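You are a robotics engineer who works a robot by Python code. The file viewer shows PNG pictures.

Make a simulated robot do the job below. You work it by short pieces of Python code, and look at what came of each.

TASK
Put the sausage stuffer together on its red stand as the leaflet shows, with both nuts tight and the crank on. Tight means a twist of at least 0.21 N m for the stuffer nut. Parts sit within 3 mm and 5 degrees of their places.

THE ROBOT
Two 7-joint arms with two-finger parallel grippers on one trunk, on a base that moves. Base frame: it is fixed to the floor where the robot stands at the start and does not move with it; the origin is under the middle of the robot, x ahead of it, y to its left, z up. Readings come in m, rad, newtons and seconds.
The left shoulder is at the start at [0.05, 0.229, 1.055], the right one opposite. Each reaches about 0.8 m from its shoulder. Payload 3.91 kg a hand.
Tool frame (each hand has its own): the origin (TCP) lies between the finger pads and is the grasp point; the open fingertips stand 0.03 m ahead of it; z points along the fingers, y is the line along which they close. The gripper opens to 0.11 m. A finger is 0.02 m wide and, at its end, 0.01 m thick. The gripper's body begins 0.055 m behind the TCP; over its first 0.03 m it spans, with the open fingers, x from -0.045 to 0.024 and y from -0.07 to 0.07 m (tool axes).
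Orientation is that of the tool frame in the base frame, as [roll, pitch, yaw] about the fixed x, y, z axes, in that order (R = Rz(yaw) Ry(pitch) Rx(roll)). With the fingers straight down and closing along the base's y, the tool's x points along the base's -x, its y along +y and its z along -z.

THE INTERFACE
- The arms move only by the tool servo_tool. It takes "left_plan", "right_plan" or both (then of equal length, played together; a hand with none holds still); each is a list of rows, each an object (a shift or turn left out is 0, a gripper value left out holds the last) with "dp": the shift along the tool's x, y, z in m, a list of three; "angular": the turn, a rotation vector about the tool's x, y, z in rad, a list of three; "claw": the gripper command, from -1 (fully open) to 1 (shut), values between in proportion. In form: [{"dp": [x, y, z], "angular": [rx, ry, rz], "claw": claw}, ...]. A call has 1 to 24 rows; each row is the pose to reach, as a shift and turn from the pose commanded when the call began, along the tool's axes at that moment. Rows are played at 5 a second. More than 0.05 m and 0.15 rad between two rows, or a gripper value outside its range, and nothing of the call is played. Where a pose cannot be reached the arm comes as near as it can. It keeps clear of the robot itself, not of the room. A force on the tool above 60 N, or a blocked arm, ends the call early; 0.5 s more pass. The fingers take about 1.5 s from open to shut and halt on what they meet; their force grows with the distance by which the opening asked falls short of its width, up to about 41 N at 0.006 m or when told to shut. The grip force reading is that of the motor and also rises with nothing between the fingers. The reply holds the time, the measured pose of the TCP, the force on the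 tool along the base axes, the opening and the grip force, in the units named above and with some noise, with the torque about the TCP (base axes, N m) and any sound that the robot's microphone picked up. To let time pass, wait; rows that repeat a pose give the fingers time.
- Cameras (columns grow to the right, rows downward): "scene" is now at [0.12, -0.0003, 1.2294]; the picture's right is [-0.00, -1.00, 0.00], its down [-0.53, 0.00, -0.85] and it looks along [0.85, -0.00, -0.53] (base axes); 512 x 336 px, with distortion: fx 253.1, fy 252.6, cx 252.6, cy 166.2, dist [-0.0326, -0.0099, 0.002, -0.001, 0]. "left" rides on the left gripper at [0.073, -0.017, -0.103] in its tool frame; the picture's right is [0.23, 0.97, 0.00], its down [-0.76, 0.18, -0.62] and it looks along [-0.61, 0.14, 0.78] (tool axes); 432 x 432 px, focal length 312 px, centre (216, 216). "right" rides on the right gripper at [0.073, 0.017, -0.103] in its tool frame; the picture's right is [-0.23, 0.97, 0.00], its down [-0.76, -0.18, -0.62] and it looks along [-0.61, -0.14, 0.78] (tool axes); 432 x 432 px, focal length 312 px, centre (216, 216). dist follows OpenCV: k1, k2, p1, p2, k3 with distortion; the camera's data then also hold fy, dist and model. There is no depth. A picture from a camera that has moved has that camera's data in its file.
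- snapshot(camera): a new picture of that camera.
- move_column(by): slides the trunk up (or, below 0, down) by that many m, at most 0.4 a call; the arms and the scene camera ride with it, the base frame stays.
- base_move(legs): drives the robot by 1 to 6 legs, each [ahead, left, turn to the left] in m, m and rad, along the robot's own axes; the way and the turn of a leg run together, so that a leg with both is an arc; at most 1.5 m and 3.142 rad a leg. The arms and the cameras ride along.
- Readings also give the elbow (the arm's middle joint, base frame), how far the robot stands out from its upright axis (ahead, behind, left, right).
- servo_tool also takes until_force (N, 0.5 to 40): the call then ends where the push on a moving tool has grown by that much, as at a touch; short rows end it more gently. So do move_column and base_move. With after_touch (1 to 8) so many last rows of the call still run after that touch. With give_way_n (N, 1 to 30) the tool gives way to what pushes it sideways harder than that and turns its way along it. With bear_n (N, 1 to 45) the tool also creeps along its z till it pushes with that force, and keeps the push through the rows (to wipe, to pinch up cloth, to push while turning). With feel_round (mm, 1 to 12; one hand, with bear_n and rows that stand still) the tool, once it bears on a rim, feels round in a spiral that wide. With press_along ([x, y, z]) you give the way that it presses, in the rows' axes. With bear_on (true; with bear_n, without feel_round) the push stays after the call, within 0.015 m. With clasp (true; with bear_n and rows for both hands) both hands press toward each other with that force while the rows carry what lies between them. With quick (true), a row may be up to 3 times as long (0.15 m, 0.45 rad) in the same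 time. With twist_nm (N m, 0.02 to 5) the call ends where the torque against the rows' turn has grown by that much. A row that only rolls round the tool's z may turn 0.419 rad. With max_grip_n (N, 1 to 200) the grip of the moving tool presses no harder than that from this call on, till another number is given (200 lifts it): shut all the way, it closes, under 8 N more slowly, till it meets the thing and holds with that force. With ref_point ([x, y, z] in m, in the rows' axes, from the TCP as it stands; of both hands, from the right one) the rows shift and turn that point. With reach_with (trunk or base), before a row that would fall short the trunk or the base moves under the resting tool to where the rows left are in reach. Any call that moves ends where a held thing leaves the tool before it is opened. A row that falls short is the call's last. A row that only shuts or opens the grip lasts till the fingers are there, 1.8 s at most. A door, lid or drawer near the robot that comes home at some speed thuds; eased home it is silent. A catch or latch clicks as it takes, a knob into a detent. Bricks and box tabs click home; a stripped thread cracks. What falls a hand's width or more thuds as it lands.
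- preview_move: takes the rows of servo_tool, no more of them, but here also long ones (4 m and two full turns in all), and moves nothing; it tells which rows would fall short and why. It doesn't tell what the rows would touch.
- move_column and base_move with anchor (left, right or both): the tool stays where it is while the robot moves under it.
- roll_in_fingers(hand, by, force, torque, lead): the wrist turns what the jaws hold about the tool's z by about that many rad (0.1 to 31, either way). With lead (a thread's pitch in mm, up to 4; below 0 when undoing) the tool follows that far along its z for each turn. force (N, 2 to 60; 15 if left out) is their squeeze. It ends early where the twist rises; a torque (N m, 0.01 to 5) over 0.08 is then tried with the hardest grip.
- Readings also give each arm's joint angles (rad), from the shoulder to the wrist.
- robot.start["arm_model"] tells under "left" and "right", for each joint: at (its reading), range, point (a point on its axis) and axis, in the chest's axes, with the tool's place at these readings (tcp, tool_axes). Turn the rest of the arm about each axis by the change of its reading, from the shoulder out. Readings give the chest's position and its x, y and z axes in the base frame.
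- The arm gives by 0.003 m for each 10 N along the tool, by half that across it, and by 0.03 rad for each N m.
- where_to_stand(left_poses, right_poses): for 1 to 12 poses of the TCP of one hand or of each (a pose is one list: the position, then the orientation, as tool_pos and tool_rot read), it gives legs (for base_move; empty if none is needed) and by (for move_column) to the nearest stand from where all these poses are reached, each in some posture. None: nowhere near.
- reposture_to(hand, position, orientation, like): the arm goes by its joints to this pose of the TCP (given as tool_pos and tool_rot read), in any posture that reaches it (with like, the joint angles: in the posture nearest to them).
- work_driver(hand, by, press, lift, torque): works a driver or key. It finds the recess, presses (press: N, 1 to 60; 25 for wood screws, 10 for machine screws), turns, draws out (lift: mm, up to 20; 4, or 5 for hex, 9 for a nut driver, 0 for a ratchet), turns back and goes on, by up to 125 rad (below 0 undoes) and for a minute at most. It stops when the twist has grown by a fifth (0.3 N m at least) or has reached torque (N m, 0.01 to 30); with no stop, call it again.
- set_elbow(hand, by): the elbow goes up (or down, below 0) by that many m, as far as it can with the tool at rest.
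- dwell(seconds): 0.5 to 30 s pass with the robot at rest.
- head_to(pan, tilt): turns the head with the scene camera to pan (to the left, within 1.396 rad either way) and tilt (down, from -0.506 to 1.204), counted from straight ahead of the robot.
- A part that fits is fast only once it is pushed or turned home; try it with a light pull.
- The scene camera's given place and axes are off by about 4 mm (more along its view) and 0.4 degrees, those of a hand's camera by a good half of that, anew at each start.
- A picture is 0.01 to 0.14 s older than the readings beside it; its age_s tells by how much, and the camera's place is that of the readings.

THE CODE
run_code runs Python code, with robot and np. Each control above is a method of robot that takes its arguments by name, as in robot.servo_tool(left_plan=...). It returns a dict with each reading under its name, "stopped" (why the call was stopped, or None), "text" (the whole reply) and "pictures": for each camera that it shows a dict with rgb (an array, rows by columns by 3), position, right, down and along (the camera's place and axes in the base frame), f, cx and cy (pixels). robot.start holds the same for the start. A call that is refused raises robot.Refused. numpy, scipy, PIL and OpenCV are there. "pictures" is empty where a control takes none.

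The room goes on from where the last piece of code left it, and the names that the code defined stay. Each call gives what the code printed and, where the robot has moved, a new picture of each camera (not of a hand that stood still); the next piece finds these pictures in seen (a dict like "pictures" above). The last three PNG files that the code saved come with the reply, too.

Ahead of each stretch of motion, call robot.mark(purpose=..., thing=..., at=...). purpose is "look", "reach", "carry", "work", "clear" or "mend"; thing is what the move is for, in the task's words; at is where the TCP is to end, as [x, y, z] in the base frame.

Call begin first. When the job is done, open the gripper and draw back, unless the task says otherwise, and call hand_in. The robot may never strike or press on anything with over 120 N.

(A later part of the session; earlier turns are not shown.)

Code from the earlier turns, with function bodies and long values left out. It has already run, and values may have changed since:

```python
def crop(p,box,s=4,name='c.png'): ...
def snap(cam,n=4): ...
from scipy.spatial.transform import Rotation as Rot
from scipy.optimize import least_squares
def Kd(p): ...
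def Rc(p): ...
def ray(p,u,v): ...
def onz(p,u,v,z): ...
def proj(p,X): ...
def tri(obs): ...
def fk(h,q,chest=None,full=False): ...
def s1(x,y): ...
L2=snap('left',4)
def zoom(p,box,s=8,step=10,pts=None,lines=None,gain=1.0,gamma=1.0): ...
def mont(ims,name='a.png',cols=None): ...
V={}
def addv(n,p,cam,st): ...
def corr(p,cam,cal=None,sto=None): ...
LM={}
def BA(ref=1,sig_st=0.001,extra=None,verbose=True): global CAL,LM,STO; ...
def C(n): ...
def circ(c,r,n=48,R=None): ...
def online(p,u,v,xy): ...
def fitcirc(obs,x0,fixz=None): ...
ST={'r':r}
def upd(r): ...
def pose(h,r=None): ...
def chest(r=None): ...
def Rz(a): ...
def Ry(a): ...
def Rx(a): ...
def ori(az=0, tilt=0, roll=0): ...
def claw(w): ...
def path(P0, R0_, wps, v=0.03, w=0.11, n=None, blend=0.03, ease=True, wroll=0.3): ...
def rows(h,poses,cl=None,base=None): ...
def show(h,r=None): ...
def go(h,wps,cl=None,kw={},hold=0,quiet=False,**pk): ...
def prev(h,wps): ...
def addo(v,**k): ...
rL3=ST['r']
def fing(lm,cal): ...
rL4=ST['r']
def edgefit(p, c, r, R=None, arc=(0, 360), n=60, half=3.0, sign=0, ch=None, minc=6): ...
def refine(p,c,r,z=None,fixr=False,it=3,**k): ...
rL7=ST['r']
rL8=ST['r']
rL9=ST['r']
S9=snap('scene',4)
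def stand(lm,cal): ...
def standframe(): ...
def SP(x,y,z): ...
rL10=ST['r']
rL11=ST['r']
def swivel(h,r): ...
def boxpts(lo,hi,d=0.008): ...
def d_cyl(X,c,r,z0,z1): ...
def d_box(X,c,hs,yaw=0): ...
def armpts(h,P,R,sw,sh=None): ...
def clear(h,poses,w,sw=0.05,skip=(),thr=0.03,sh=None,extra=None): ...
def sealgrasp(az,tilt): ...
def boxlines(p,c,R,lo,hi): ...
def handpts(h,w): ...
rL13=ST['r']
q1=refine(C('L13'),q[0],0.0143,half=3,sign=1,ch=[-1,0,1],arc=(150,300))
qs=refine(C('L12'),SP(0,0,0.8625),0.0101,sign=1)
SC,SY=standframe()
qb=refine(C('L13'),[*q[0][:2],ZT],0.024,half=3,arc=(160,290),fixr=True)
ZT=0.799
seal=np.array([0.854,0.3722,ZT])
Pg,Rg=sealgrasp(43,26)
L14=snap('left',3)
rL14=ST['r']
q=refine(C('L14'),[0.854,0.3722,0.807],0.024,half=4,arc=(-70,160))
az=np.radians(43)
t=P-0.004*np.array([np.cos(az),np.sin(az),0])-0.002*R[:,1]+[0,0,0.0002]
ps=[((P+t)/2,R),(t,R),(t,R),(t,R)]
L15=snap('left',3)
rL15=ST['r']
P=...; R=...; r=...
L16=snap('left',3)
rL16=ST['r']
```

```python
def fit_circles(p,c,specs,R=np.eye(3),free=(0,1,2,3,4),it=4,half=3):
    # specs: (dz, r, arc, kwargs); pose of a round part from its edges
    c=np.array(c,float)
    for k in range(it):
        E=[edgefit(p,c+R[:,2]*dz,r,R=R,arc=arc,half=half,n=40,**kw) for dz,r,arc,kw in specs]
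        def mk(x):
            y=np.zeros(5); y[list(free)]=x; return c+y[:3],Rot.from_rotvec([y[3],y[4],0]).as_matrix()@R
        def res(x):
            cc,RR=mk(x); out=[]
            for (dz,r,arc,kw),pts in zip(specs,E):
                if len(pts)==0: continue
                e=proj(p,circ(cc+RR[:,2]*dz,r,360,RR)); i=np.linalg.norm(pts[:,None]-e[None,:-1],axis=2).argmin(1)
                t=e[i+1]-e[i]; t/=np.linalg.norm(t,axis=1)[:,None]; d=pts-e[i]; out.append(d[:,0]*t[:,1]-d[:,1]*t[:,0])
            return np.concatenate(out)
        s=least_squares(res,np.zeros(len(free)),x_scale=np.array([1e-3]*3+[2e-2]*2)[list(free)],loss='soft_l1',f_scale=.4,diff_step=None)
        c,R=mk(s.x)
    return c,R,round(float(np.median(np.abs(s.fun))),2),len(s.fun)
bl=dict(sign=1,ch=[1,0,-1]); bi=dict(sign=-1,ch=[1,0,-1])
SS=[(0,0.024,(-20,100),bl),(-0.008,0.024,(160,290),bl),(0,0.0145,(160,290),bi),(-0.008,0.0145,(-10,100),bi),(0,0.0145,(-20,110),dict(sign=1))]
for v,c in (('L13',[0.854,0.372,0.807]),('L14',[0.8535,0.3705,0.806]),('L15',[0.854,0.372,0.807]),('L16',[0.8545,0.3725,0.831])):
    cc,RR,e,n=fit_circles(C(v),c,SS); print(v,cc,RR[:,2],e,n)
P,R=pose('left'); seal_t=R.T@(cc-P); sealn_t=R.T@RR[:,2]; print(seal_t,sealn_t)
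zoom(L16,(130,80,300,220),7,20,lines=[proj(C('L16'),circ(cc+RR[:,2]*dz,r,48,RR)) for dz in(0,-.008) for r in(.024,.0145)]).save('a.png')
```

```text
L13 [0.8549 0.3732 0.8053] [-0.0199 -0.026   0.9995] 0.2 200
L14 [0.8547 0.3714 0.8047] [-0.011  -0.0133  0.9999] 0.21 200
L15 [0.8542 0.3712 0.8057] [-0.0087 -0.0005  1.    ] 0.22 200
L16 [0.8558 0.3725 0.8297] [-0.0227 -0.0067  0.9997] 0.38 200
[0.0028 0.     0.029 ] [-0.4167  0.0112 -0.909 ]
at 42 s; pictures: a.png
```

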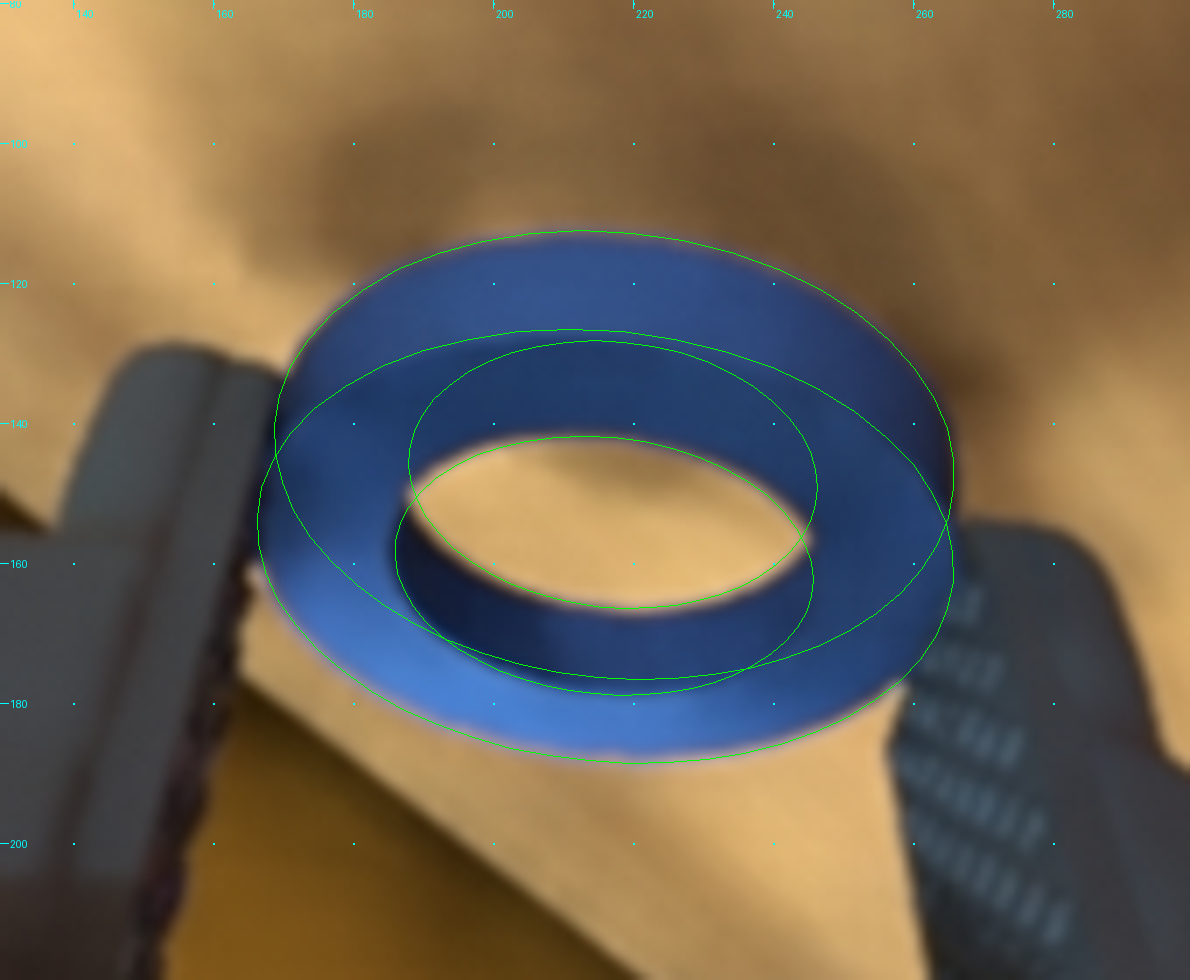

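```python
P,R=pose('left'); Rh=Rz(np.radians(-44))@R
spg=np.array([0.7036,0.3013,0.8645])
Ph=spg+[0,0,0.008+0.008]-Rh@seal_t; print(Ph)
wps=[([0.84,0.359,0.90],R),([0.795,0.305,0.935],Rz(np.radians(-38))@R),([0.715,0.3015,0.932],Rh),(Ph,Rh)]
clear('left',path(P,R,wps,v=0.016,blend=0.02),0.046,thr=0.024)
r=go('left',wps,v=0.016,blend=0.02,cl=1,hold=1)
L17=snap('left',4); rL17=ST['r']; addv('L17',L17,'left',1); S17=snap('scene',4); addv('S17',S17,'scene',1)
P,R=pose('left'); cc=P+R@seal_t
zoom(L17,(130,50,300,220),7,20,lines=[proj(C('L17'),circ(cc,.0145)),proj(C('L17'),circ(spg,.0102)),proj(C('L17'),circ(spg-[0,0,.013],.024))]).save('a.png')
zoom(S17,(195,105,265,175),13).save('b.png')
```

```text
[0.6935 0.3014 0.9078]
max reach 0.594 {('fingers', 'elbow'): (0.01, 19), ('fingers', 'posts'): (0.017, 18), ('fore', 'colL'): (0.019, 0), ('body', 'colR'): (0.023, 12)}
left t 46.1 pos [0.6918, 0.3001, 0.9066] rot [3.139, 0.454, 3.126] F [-0.6, 0.1, 0.1] T [-0.01, 0.03, 0.03] w 0.0455 gf 41.2 
   q [1.693, 0.827, -1.648, 1.785, 1.278, -1.306, 0.988] elbow [0.4198, 0.5341, 1.0758] chest [0.1461, 0.0883, 1.0511] stopped None
    ["left joints allow a turn about the tool's z of: [4.014, -2.094]"]
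at 46 s; pictures: scene, left, a.png, b.png
```

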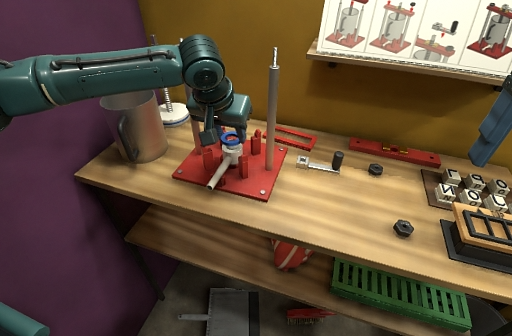

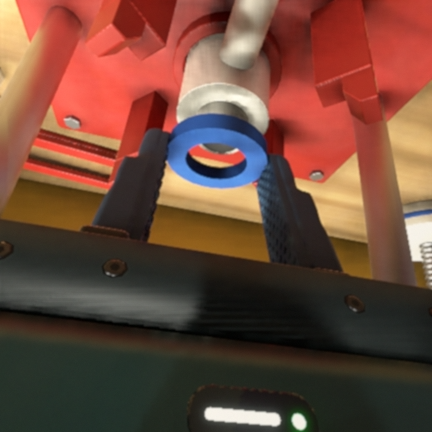

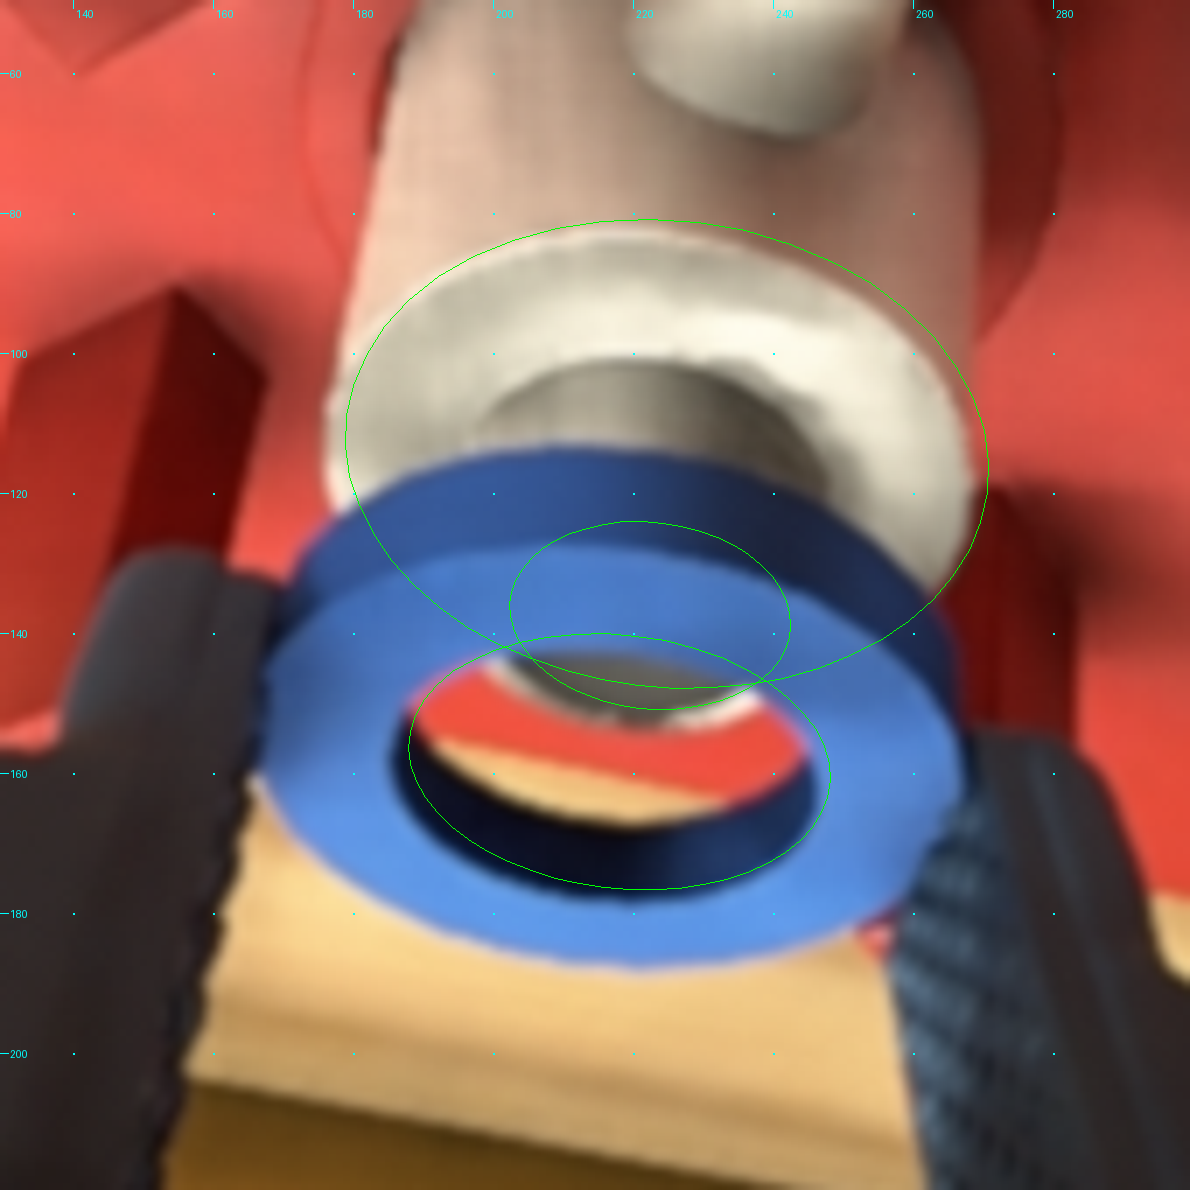

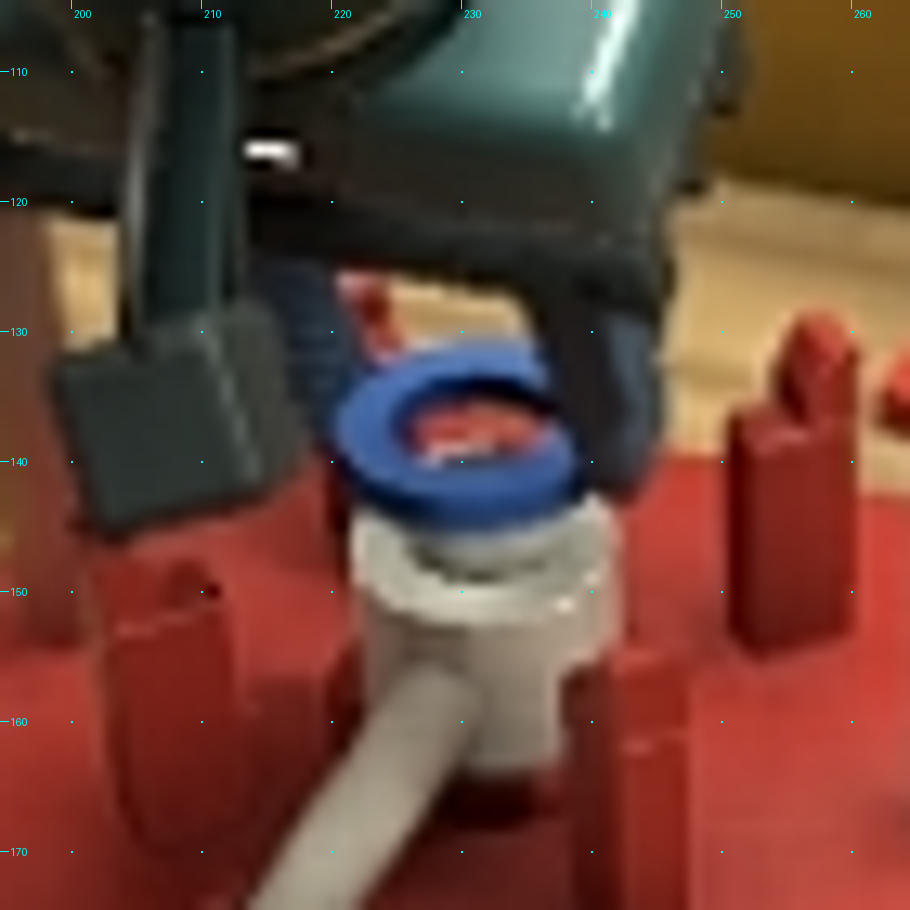

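```python
rs=[robot.snapshot(camera='left') for i in range(4)]
print([ (x.get('left_tool_pos'),x['pictures']['left']['position']) for x in rs])
SS2=[(0,0.024,(-60,60),bl),(-0.008,0.024,(120,240),bl),(0,0.0145,(120,240),bi),(-0.008,0.0145,(-50,50),bi),(0,0.0145,(-70,70),dict(sign=1)),(0,0.024,(120,240),dict(sign=-1))]
P,R=pose('left')
cs,RR,e,n=fit_circles(C('L17'),P+R@seal_t+[0.001,-0.001,0],SS2); print('seal',cs,RR[:,2],e,n)
ES=[(0,0.024,(70,140),dict()),(0,0.024,(140,250),dict(sign=-1)),(0,0.024,(255,285),dict()),(0,0.0135,(130,230),dict(sign=1))]
ce,RE,e,n=fit_circles(C('L17'),spg+[0.001,-0.001,-0.012],ES,free=(0,1,2)); print('elbow',ce,e,n)
for z in (0.851,0.852,0.853):
    print(z,fit_circles(C('L17'),[*ce[:2],z],ES,free=(0,1))[0],fit_circles(C('L12'),[*ce[:2],z],[(0,0.024,(0,360),{})],free=(0,1))[0])
zoom(L17,(150,70,290,200),8,20,lines=[proj(C('L17'),circ(cs+RR[:,2]*dz,r,48,RR)) for dz in(0,) for r in(.024,.0145)]+[proj(C('L17'),circ(ce,r)) for r in(.024,.0135)]+[proj(C('L17'),circ(ce+[0,0,.012],.0102))]).save('a.png')
zoom(S17,(212,122,250,160),20,lines=[proj(C('S17'),circ(cs+RR[:,2]*dz,r,48,RR)) for dz in(0,) for r in(.024,.0145)]+[proj(C('S17'),circ(ce,r)) for r in(.024,)]).save('b.png')
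```

```text
[(None, array([0.581 , 0.2827, 0.9678])), (None, array([0.581 , 0.2827, 0.9678])), (None, array([0.581 , 0.2827, 0.9678])), (None, array([0.581 , 0.2827, 0.9678]))]
seal [0.7038 0.2994 0.8796] [-0.0138  0.0087  0.9999] 0.33 240
elbow [0.7028 0.2998 0.8538] 0.2 155
0.851 [0.7052 0.3    0.851 ] [0.7024 0.2998 0.851 ]
0.852 [0.7043 0.3    0.852 ] [0.7024 0.299  0.852 ]
0.853 [0.7035 0.2999 0.853 ] [0.7022 0.2993 0.853 ]
at 46 s; pictures: a.png, b.png
```

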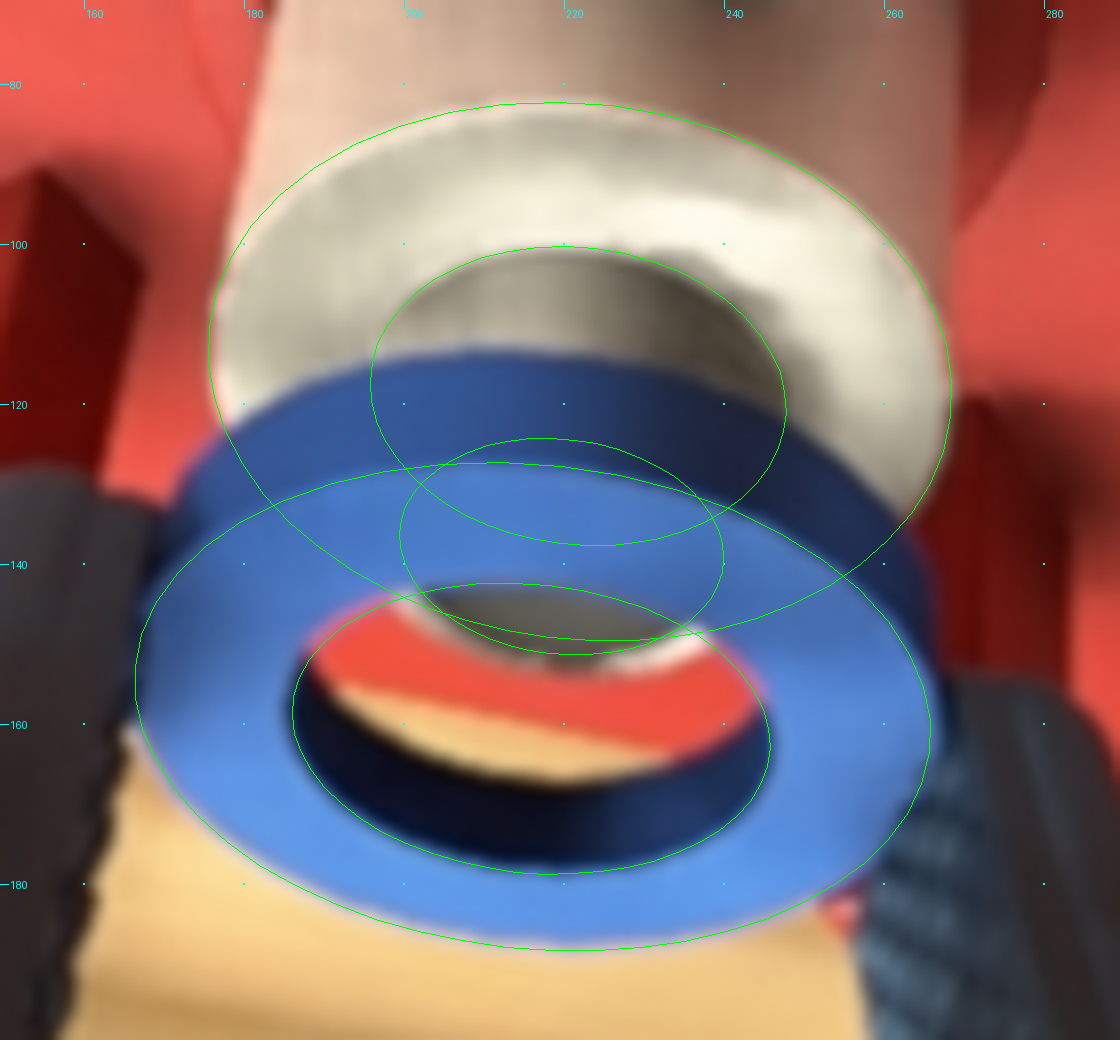

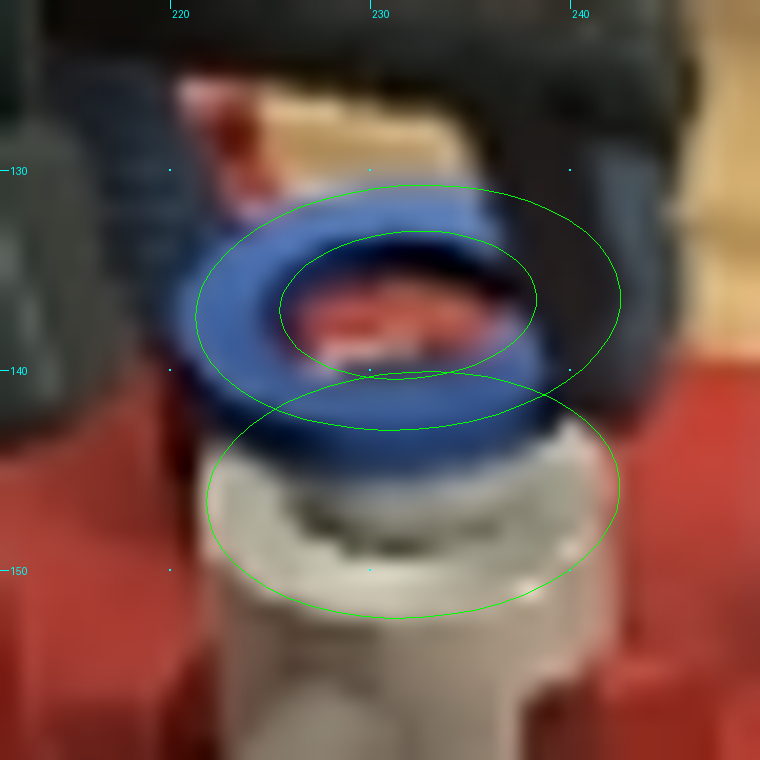

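```python
for n,x in (('L0',robot.start),('L3',rL3),('L4',rL4),('L7',rL7),('L8',rL8),('L9',rL9),('L10',rL10),('L11',rL11),('L13',rL13),('L14',rL14),('L15',rL15),('L16',rL16),('L17',rL17)):
    P,R=pose('left',x); p=V[n][0]; print(n,R.T@(p['position']-P),R.T@p['along'])
P,R=pose('left')
ps=[(P+[0,0.0002,-dz],R) for dz in np.arange(0.002,0.0241,0.002)]
r=upd(robot.servo_tool(left_plan=rows('left',ps,1),until_force=3)); show('left')
L18=snap('left',3); rL18=ST['r']; addv('L18',L18,'left',1); S18=snap('scene',4); addv('S18',S18,'scene',1)
mont([zoom(L18,(140,80,300,220),5,20),zoom(S18,(205,125,255,170),15)],'a.png')
```

```text
L0 [ 0.0738 -0.0174 -0.1031] [-0.6066  0.1414  0.7823]
L3 [ 0.0717 -0.0166 -0.1022] [-0.6056  0.141   0.7832]
L4 [ 0.0723 -0.0172 -0.1044] [-0.6061  0.1421  0.7825]
L7 [ 0.0721 -0.0194 -0.1032] [-0.6074  0.1421  0.7816]
L8 [ 0.0718 -0.0179 -0.1039] [-0.6068  0.1417  0.7822]
L9 [ 0.0727 -0.0179 -0.1018] [-0.6072  0.1424  0.7818]
L10 [ 0.0736 -0.018  -0.1034] [-0.6067  0.1397  0.7825]
L11 [ 0.0713 -0.0166 -0.1033] [-0.6051  0.1399  0.7838]
L13 [ 0.0724 -0.0172 -0.1032] [-0.6078  0.1423  0.7812]
L14 [ 0.0741 -0.018  -0.1031] [-0.6075  0.1394  0.7819]
L15 [ 0.0749 -0.0171 -0.104 ] [-0.6064  0.1397  0.7829]
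L16 [ 0.074  -0.0179 -0.1042] [-0.6056  0.141   0.7832]
L17 [ 0.0725 -0.0189 -0.1035] [-0.6059  0.143   0.7826]
left t 48.0 pos [0.6939, 0.3004, 0.8979] rot [3.138, 0.454, 3.127] F [-0.9, -0.6, 0.1] T [0.01, -0.02, 0.01] w 0.0455 gf 40.3 
   q [1.676, 0.827, -1.649, 1.784, 1.262, -1.295, 0.991] elbow [0.4147, 0.5333, 1.0737] chest [0.1461, 0.0883, 1.051] stopped stopped in row 7 (left hand): the force on the tool changed by as much as was asked; the commanded pose now lies on the row's line, as far along as the tool got
    ["left joints allow a turn about the tool's z of: [4.014, -2.094]", "stopped in row 7 (left hand): the force on the tool changed by as much as was asked; the commanded pose now lies on the row's line, as far along as the tool got"]
at 48 s; pictures: scene, left, a.png
```

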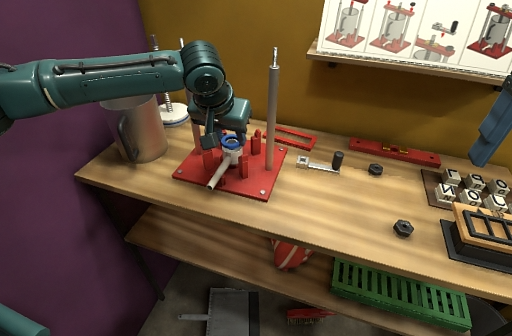

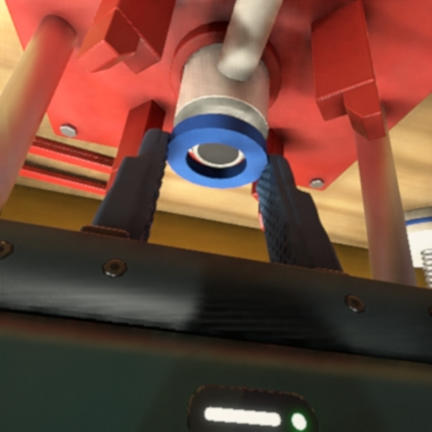

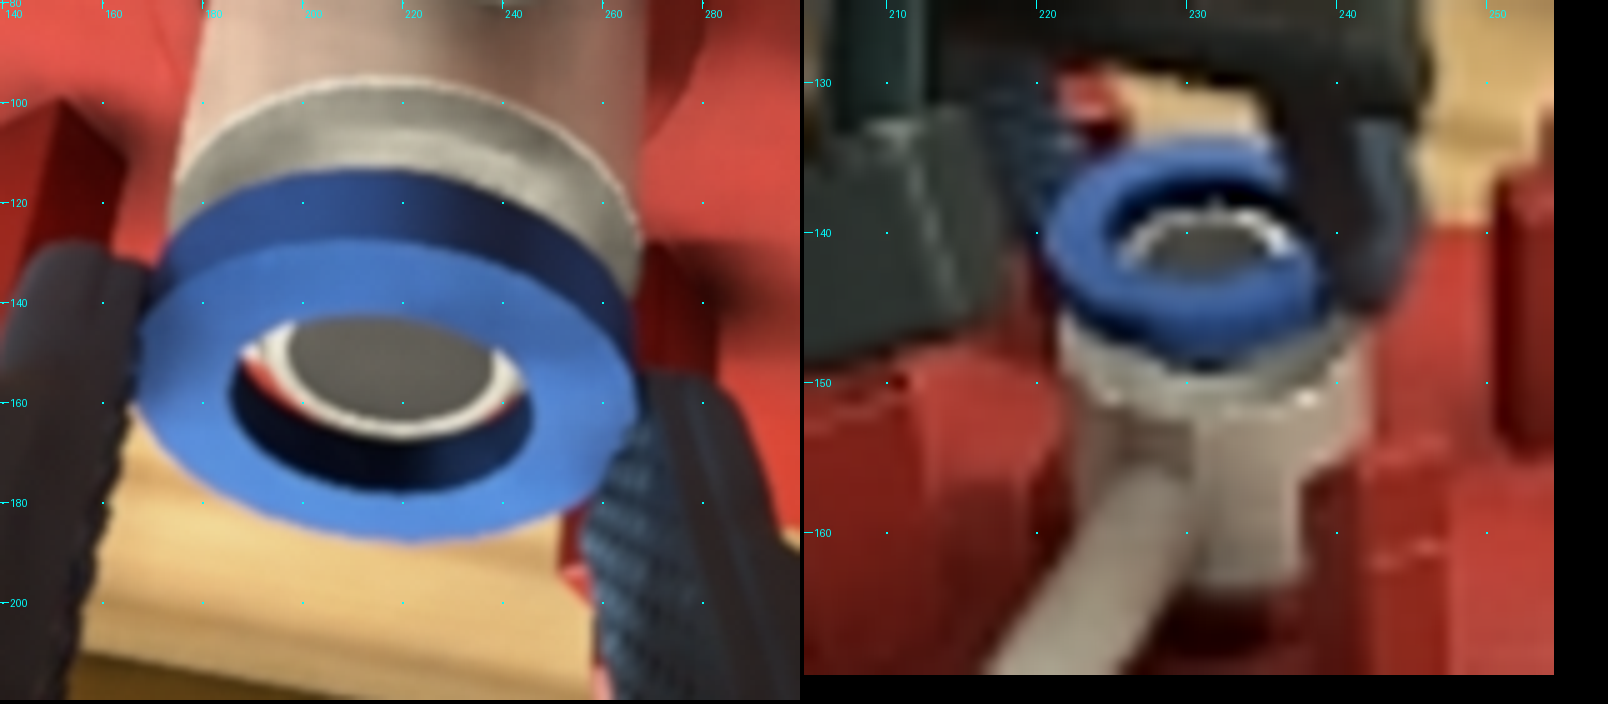

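```python
P,R=pose('left')
SS3=[(0,0.024,(-60,60),bl),(-0.008,0.024,(130,230),bl),(0,0.0145,(130,230),bi),(0,0.0145,(-70,70),dict(sign=1)),(0,0.024,(120,240),dict(sign=-1))]
cs,RR,e,n=fit_circles(C('L18'),P+R@seal_t+[0.001,-0.001,0],SS3); print('seal',cs,RR[:,2],e,n)
ES=[(0,0.024,(110,140),dict()),(0,0.024,(140,250),dict(sign=-1)),(0.012,0.0102,(-90,90),dict(sign=1))]
ce,RE,e,n=fit_circles(C('L18'),[0.7035,0.3,0.853],ES,free=(0,1,2)); print('elbow',ce,e,n)
for z in (0.851,0.852,0.853):
    print(z,fit_circles(C('L18'),[*ce[:2],z],ES[:2],free=(0,1))[0],fit_circles(C('L18'),[*ce[:2],z],ES[2:],free=(0,1))[0])
zoom(L18,(160,85,280,195),10,20,lines=[proj(C('L18'),circ(cs+RR[:,2]*dz,r,48,RR)) for dz,r in((0,.024),(0,.0145),(-.008,.0145))]+[proj(C('L18'),circ(ce,r)) for r in(.024,)]+[proj(C('L18'),circ(ce+[0,0,.012],.0102))]).save('a.png')
zoom(L18,(175,130,260,185),14,10,gamma=0.7).save('b.png')
```

```text
seal [0.7053 0.3009 0.8724] [-0.0059  0.0077  1.    ] 0.19 200
elbow [0.7033 0.3009 0.8556] 0.08 119
0.851 [0.6985 0.2993 0.851 ] [0.7099 0.3017 0.851 ]
0.852 [0.7064 0.3017 0.852 ] [0.7085 0.3016 0.852 ]
0.853 [0.7055 0.3015 0.853 ] [0.707  0.3014 0.853 ]
at 48 s; pictures: a.png, b.png
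```

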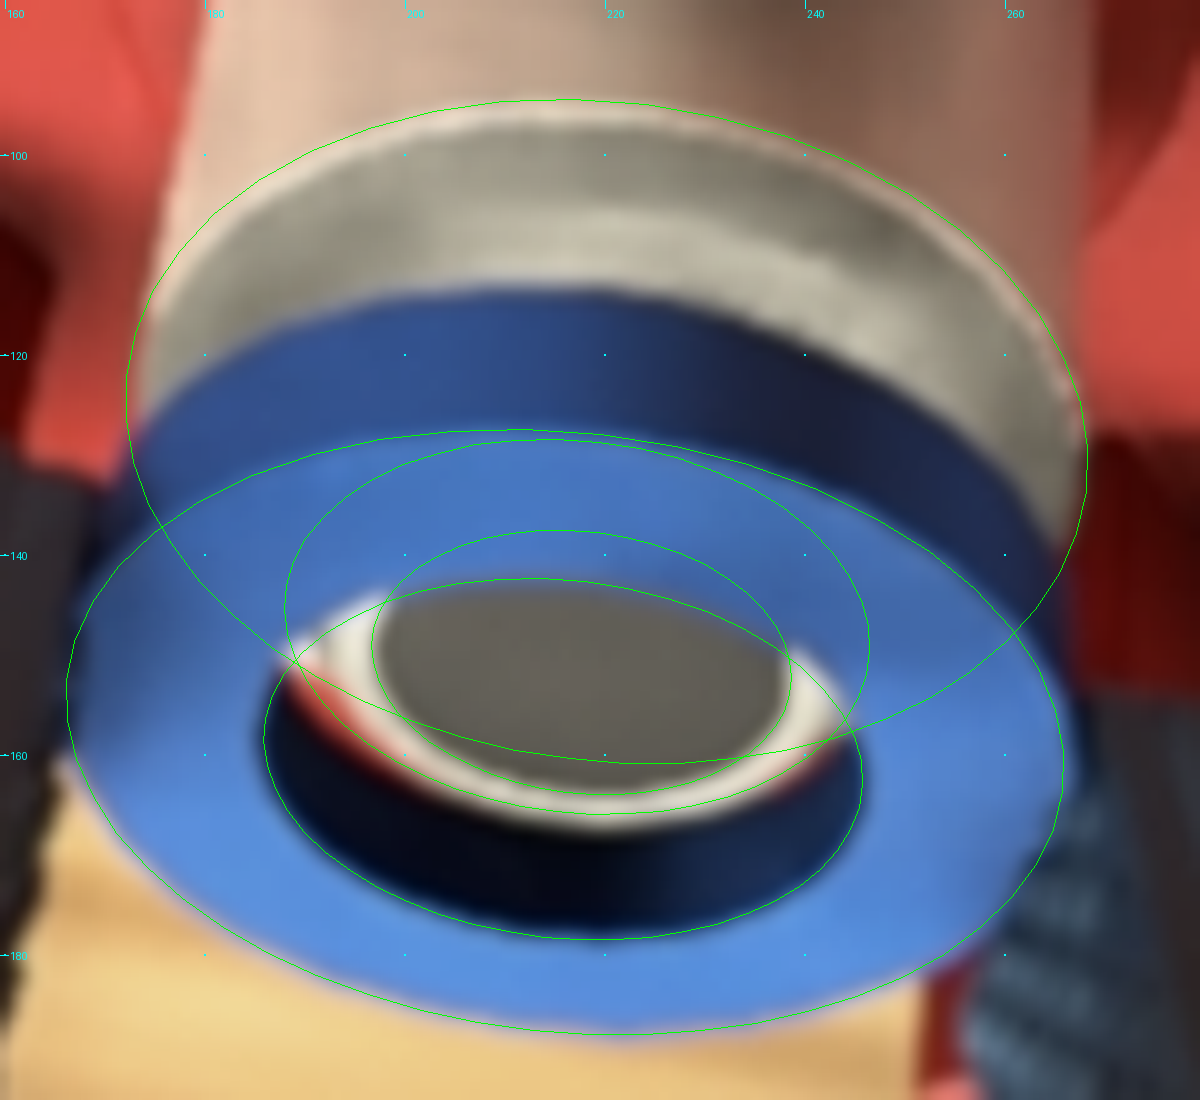

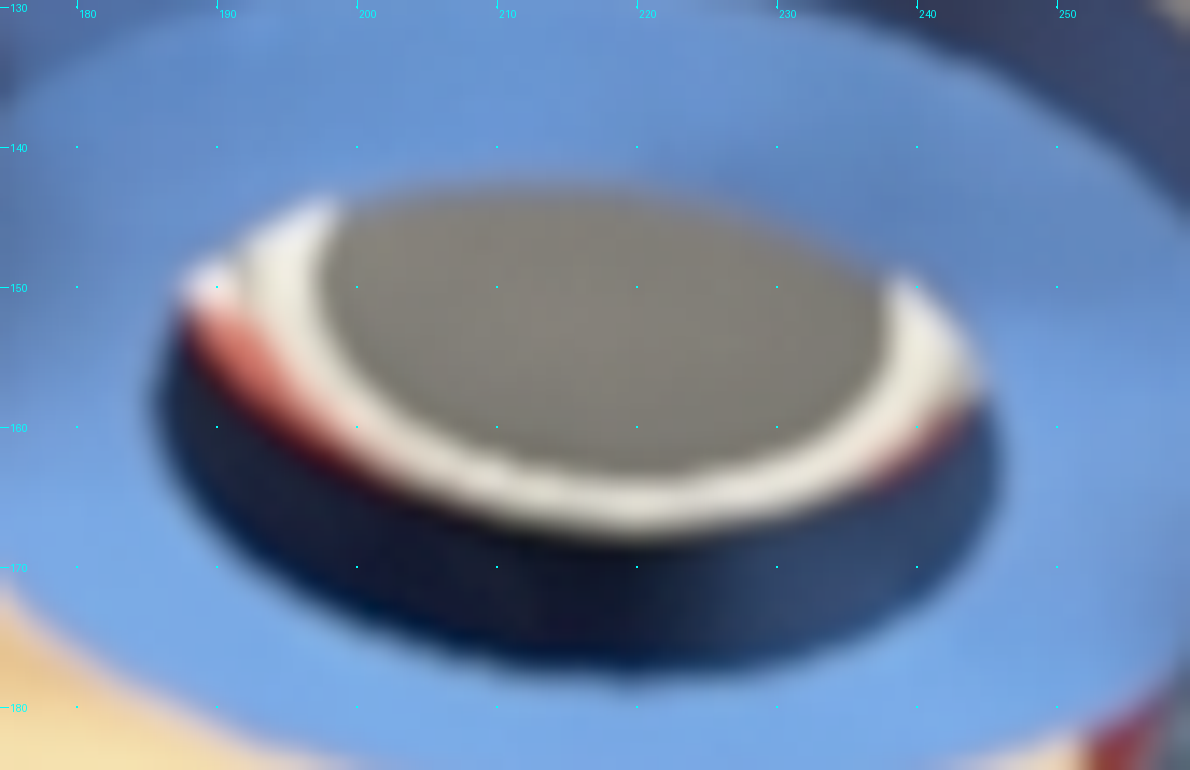

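```python
P,R=pose('left')
ps=[(P+[0.001,0,0.0008],R),(P+[0.0021,0.0003,0.0005],R)]+[(P+[0.0021,0.0003,-dz],R) for dz in np.arange(0.001,0.0171,0.002)]
r=upd(robot.servo_tool(left_plan=rows('left',ps,1),until_force=4)); show('left')
L19=snap('left',3); rL19=ST['r']; addv('L19',L19,'left',1); S19=snap('scene',4); addv('S19',S19,'scene',1)
print(L19['position']-L18['position'])
mont([zoom(L19,(140,80,300,220),5,20),zoom(S19,(205,125,255,170),15)],'a.png')
```

```text
left t 50.8 pos [0.6947, 0.3001, 0.8856] rot [3.137, 0.46, 3.125] F [0.2, -0.2, 0.4] T [0.01, 0.02, -0.01] w 0.0455 gf 40.5 
   q [1.649, 0.824, -1.655, 1.778, 1.232, -1.274, 1.0] elbow [0.4193, 0.5309, 1.067] chest [0.1461, 0.0883, 1.051] stopped stopped in row 11 (left hand): the force on the tool changed by as much as was asked; the commanded pose now lies on the row's line, as far along as the tool got
    ["left joints allow a turn about the tool's z of: [4.014, -2.094]", "stopped in row 11 (left hand): the force on the tool changed by as much as was asked; the commanded pose now lies on the row's line, as far along as the tool got"]
[ 0.0016 -0.0011 -0.0119]
at 51 s; pictures: scene, left, a.png
```

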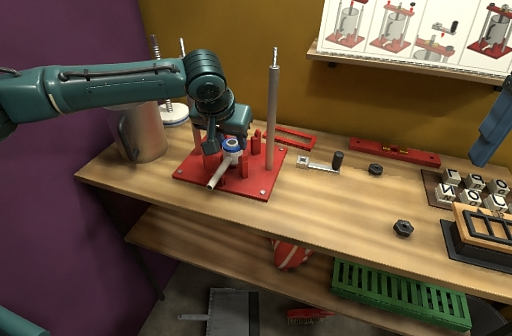

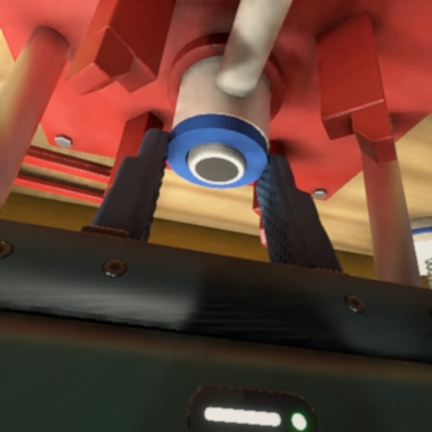

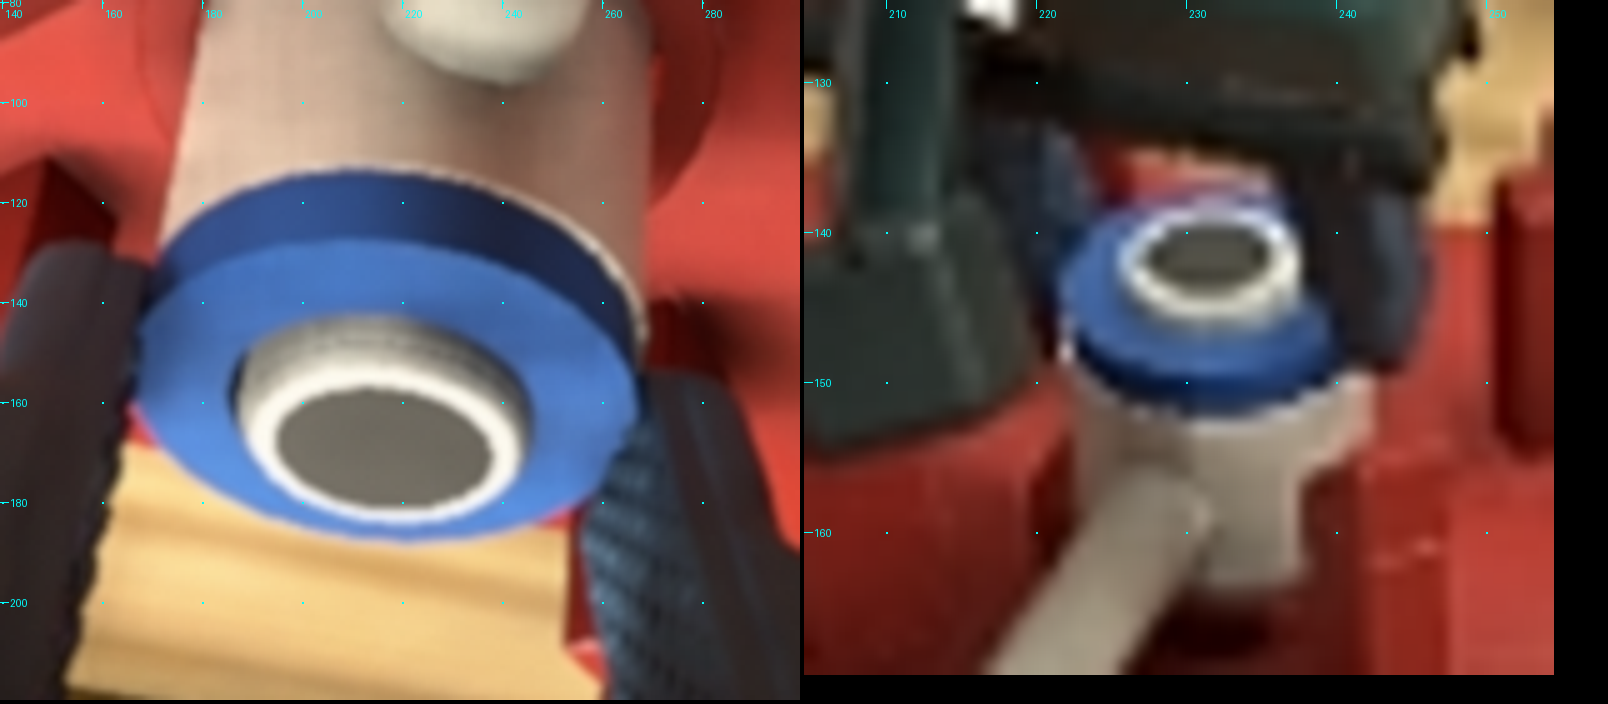

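```python
zoom(S9,(90,78,200,172),11,gamma=0.75).save('a.png')
bt=[(99.8,104),(104,96.5),(112,91.8),(125,87.8),(136,86.8),(150,89.3),(152,99.5),(145,105),(130,109.7),(115,110.7),(104,108.7)]
bb=[(168.3,147),(165,154),(160,158.7),(150,163),(140,164.3),(130,163.2),(124,160)]
def resb(x):
    out=[]
    for pts,z in ((bt,x[3]),(bb,0.7985)):
        for u,v in pts:
            X=onz(C('S2'),u,v,z); out.append(1000*(np.hypot(X[0]-x[0],X[1]-x[1])-x[2]))
    return np.array(out)
s=least_squares(resb,[.69,.545,.06,.95],x_scale=1e-3); print(s.x,np.round(s.fun,1)); bx=s.x
def oncyl(p,u,v,c,r):
    o,d=ray(p,u,v); f=o[:2]-c[:2]; a=d[:2]@d[:2]; b=f@d[:2]; t=(-b-np.sqrt(b*b-a*(f@f-r*r)))/a; X=o+t*d
    return X,np.degrees(np.arctan2(X[1]-c[1],X[0]-c[0]))%360
print(oncyl(C('S2'),125,118,bx,bx[2]),oncyl(C('S2'),136.3,152.5,bx,bx[2]))
print(tri([(C('S2'),120.7,127.5),(C('S1'),8.5,47)]),tri([(C('S2'),132,159),(C('S1'),34,81.5)]))
zoom(L2,(380,190,432,290),8).save('b.png')
```

```text
[0.6925 0.5477 0.0609 0.9496] [-0.9  0.1  1.1  1.9  0.1 -2.2 -0.7  2.3  1.5 -0.5 -0.4 -1.4 -0.7  1.4  1.1 -0.9 -1.2 -0.7]
(array([0.6385, 0.5195, 0.9314]), np.float64(207.5419464381726)) (array([0.637 , 0.5227, 0.8366]), np.float64(204.2382884612106))
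(array([0.5978, 0.4964, 0.9362]), [array([-0.3, -0. ]), array([ 0.3, -0. ])]) (array([0.6084, 0.5103, 0.8418]), [array([ 0.4, -0. ]), array([-0.4,  0.1])])
at 51 s; pictures: a.png, b.png
```

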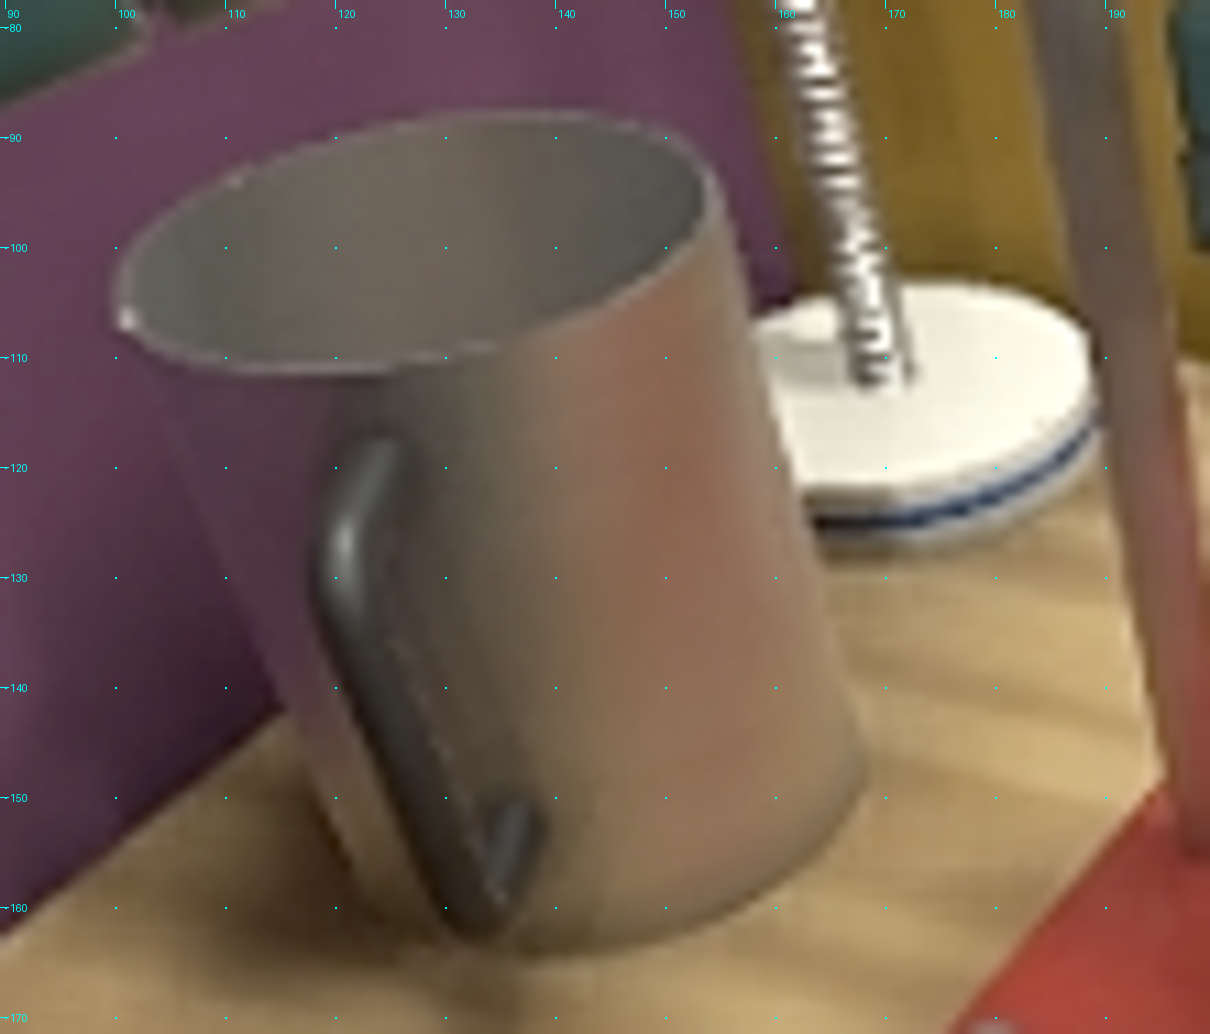

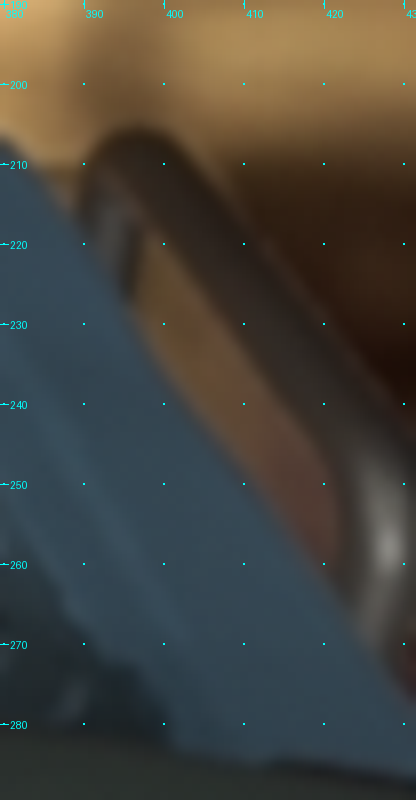

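```python
robot.mark(purpose="clear", thing="blue seal ring", at=[0.6947,0.3001,1.006])
P,R=pose('left')
r=upd(robot.servo_tool(left_plan=rows('left',[(P,R)],claw(0.064)))); show('left')
r=upd(robot.move_column(by=0.12)); show('left')
L20=snap('left',3); addv('L20',L20,'left',1); S20=snap('scene',4); addv('S20',S20,'scene',1)
zoom(S20,(180,130,300,250),9).save('a.png')
```

```text
left t 51.3 pos [0.6947, 0.3002, 0.8855] rot [3.137, 0.46, 3.125] F [-0.9, -0.4, 0.3] T [-0.01, 0.02, 0.02] w 0.0645 gf 0.1 
   q [1.649, 0.824, -1.655, 1.778, 1.232, -1.274, 1.0] elbow [0.4193, 0.5309, 1.067] chest [0.1461, 0.0883, 1.0511] stopped None
    ["left joints allow a turn about the tool's z of: [4.014, -2.094]"]
left t 53.4 pos [0.6947, 0.2992, 1.0044] rot [3.141, 0.451, 3.126] F [0.4, -0.1, 0.4] T [0.01, 0.0, -0.03] w 0.0645 gf 0.1 
   q [1.648, 0.822, -1.653, 1.773, 1.243, -1.276, 0.993] elbow [0.4194, 0.5316, 1.1892] chest [0.147, 0.0884, 1.1706] stopped None
at 53 s; pictures: scene, right, left, a.png
```

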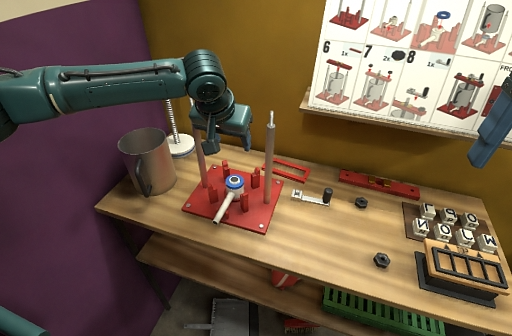

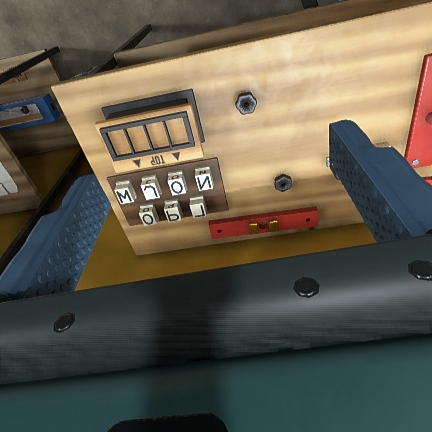

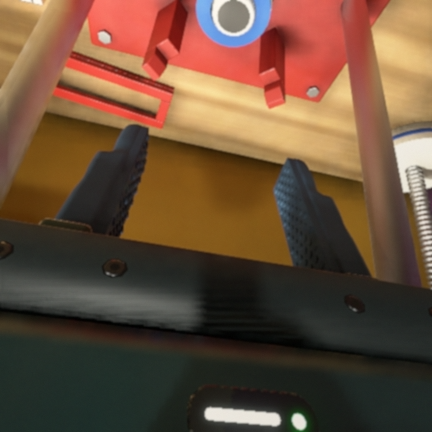

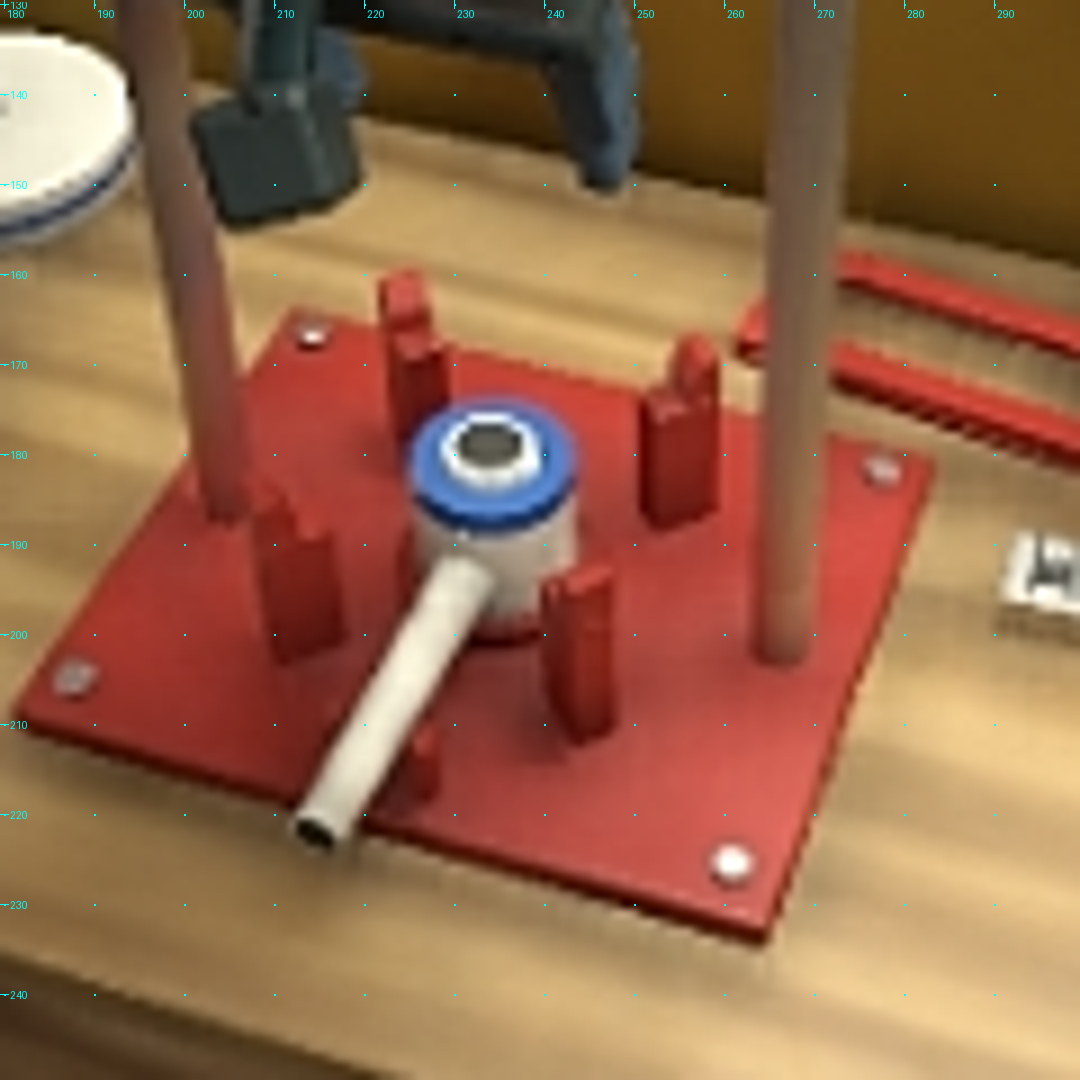

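```python
R20=snap('right',4); addv('R20',R20,'right',1)
bc=bx[:2].copy(); ga=np.radians(235); gp=bc+0.06*np.array([np.cos(ga),np.sin(ga)])
robot.mark(purpose="reach", thing="steel barrel", at=[*gp,0.94])
r=upd(robot.base_move(legs=[[0,-0.085,0]],anchor='left')); show('left'); print(r['robot x, y, heading'])
Rb=ori(-35,0)
wps=[([0.62,0.32,1.015],ori(-8,10)),([0.60,0.42,1.02],ori(-24,2)),([*gp,1.012],Rb)]
clear('left',path(*pose('left'),wps,v=0.025),0.05,thr=0.04); prev('left',wps)
```

```text
left t 55.7 pos [0.6944, 0.2993, 1.0058] rot [3.139, 0.451, 3.126] F [0.6, -0.3, 1.2] T [0.02, -0.03, -0.01] w 0.0645 gf 0.2 
   q [1.625, 1.016, -1.621, 1.751, 1.288, -1.227, 0.771] elbow [0.3751, 0.4861, 1.1773] chest [0.1469, 0.0014, 1.1696] stopped None
[0.1503, 0.0008, 0.008]
max reach 0.535 {('body', 'colR'): (0.023, 0), ('body', 'colL'): (0.023, 1), ('fingers', 'barrel'): (0.031, 12), ('fingers', 'colR'): (0.039, 0)}
every row is in reach
at 56 s; pictures: scene, right
```

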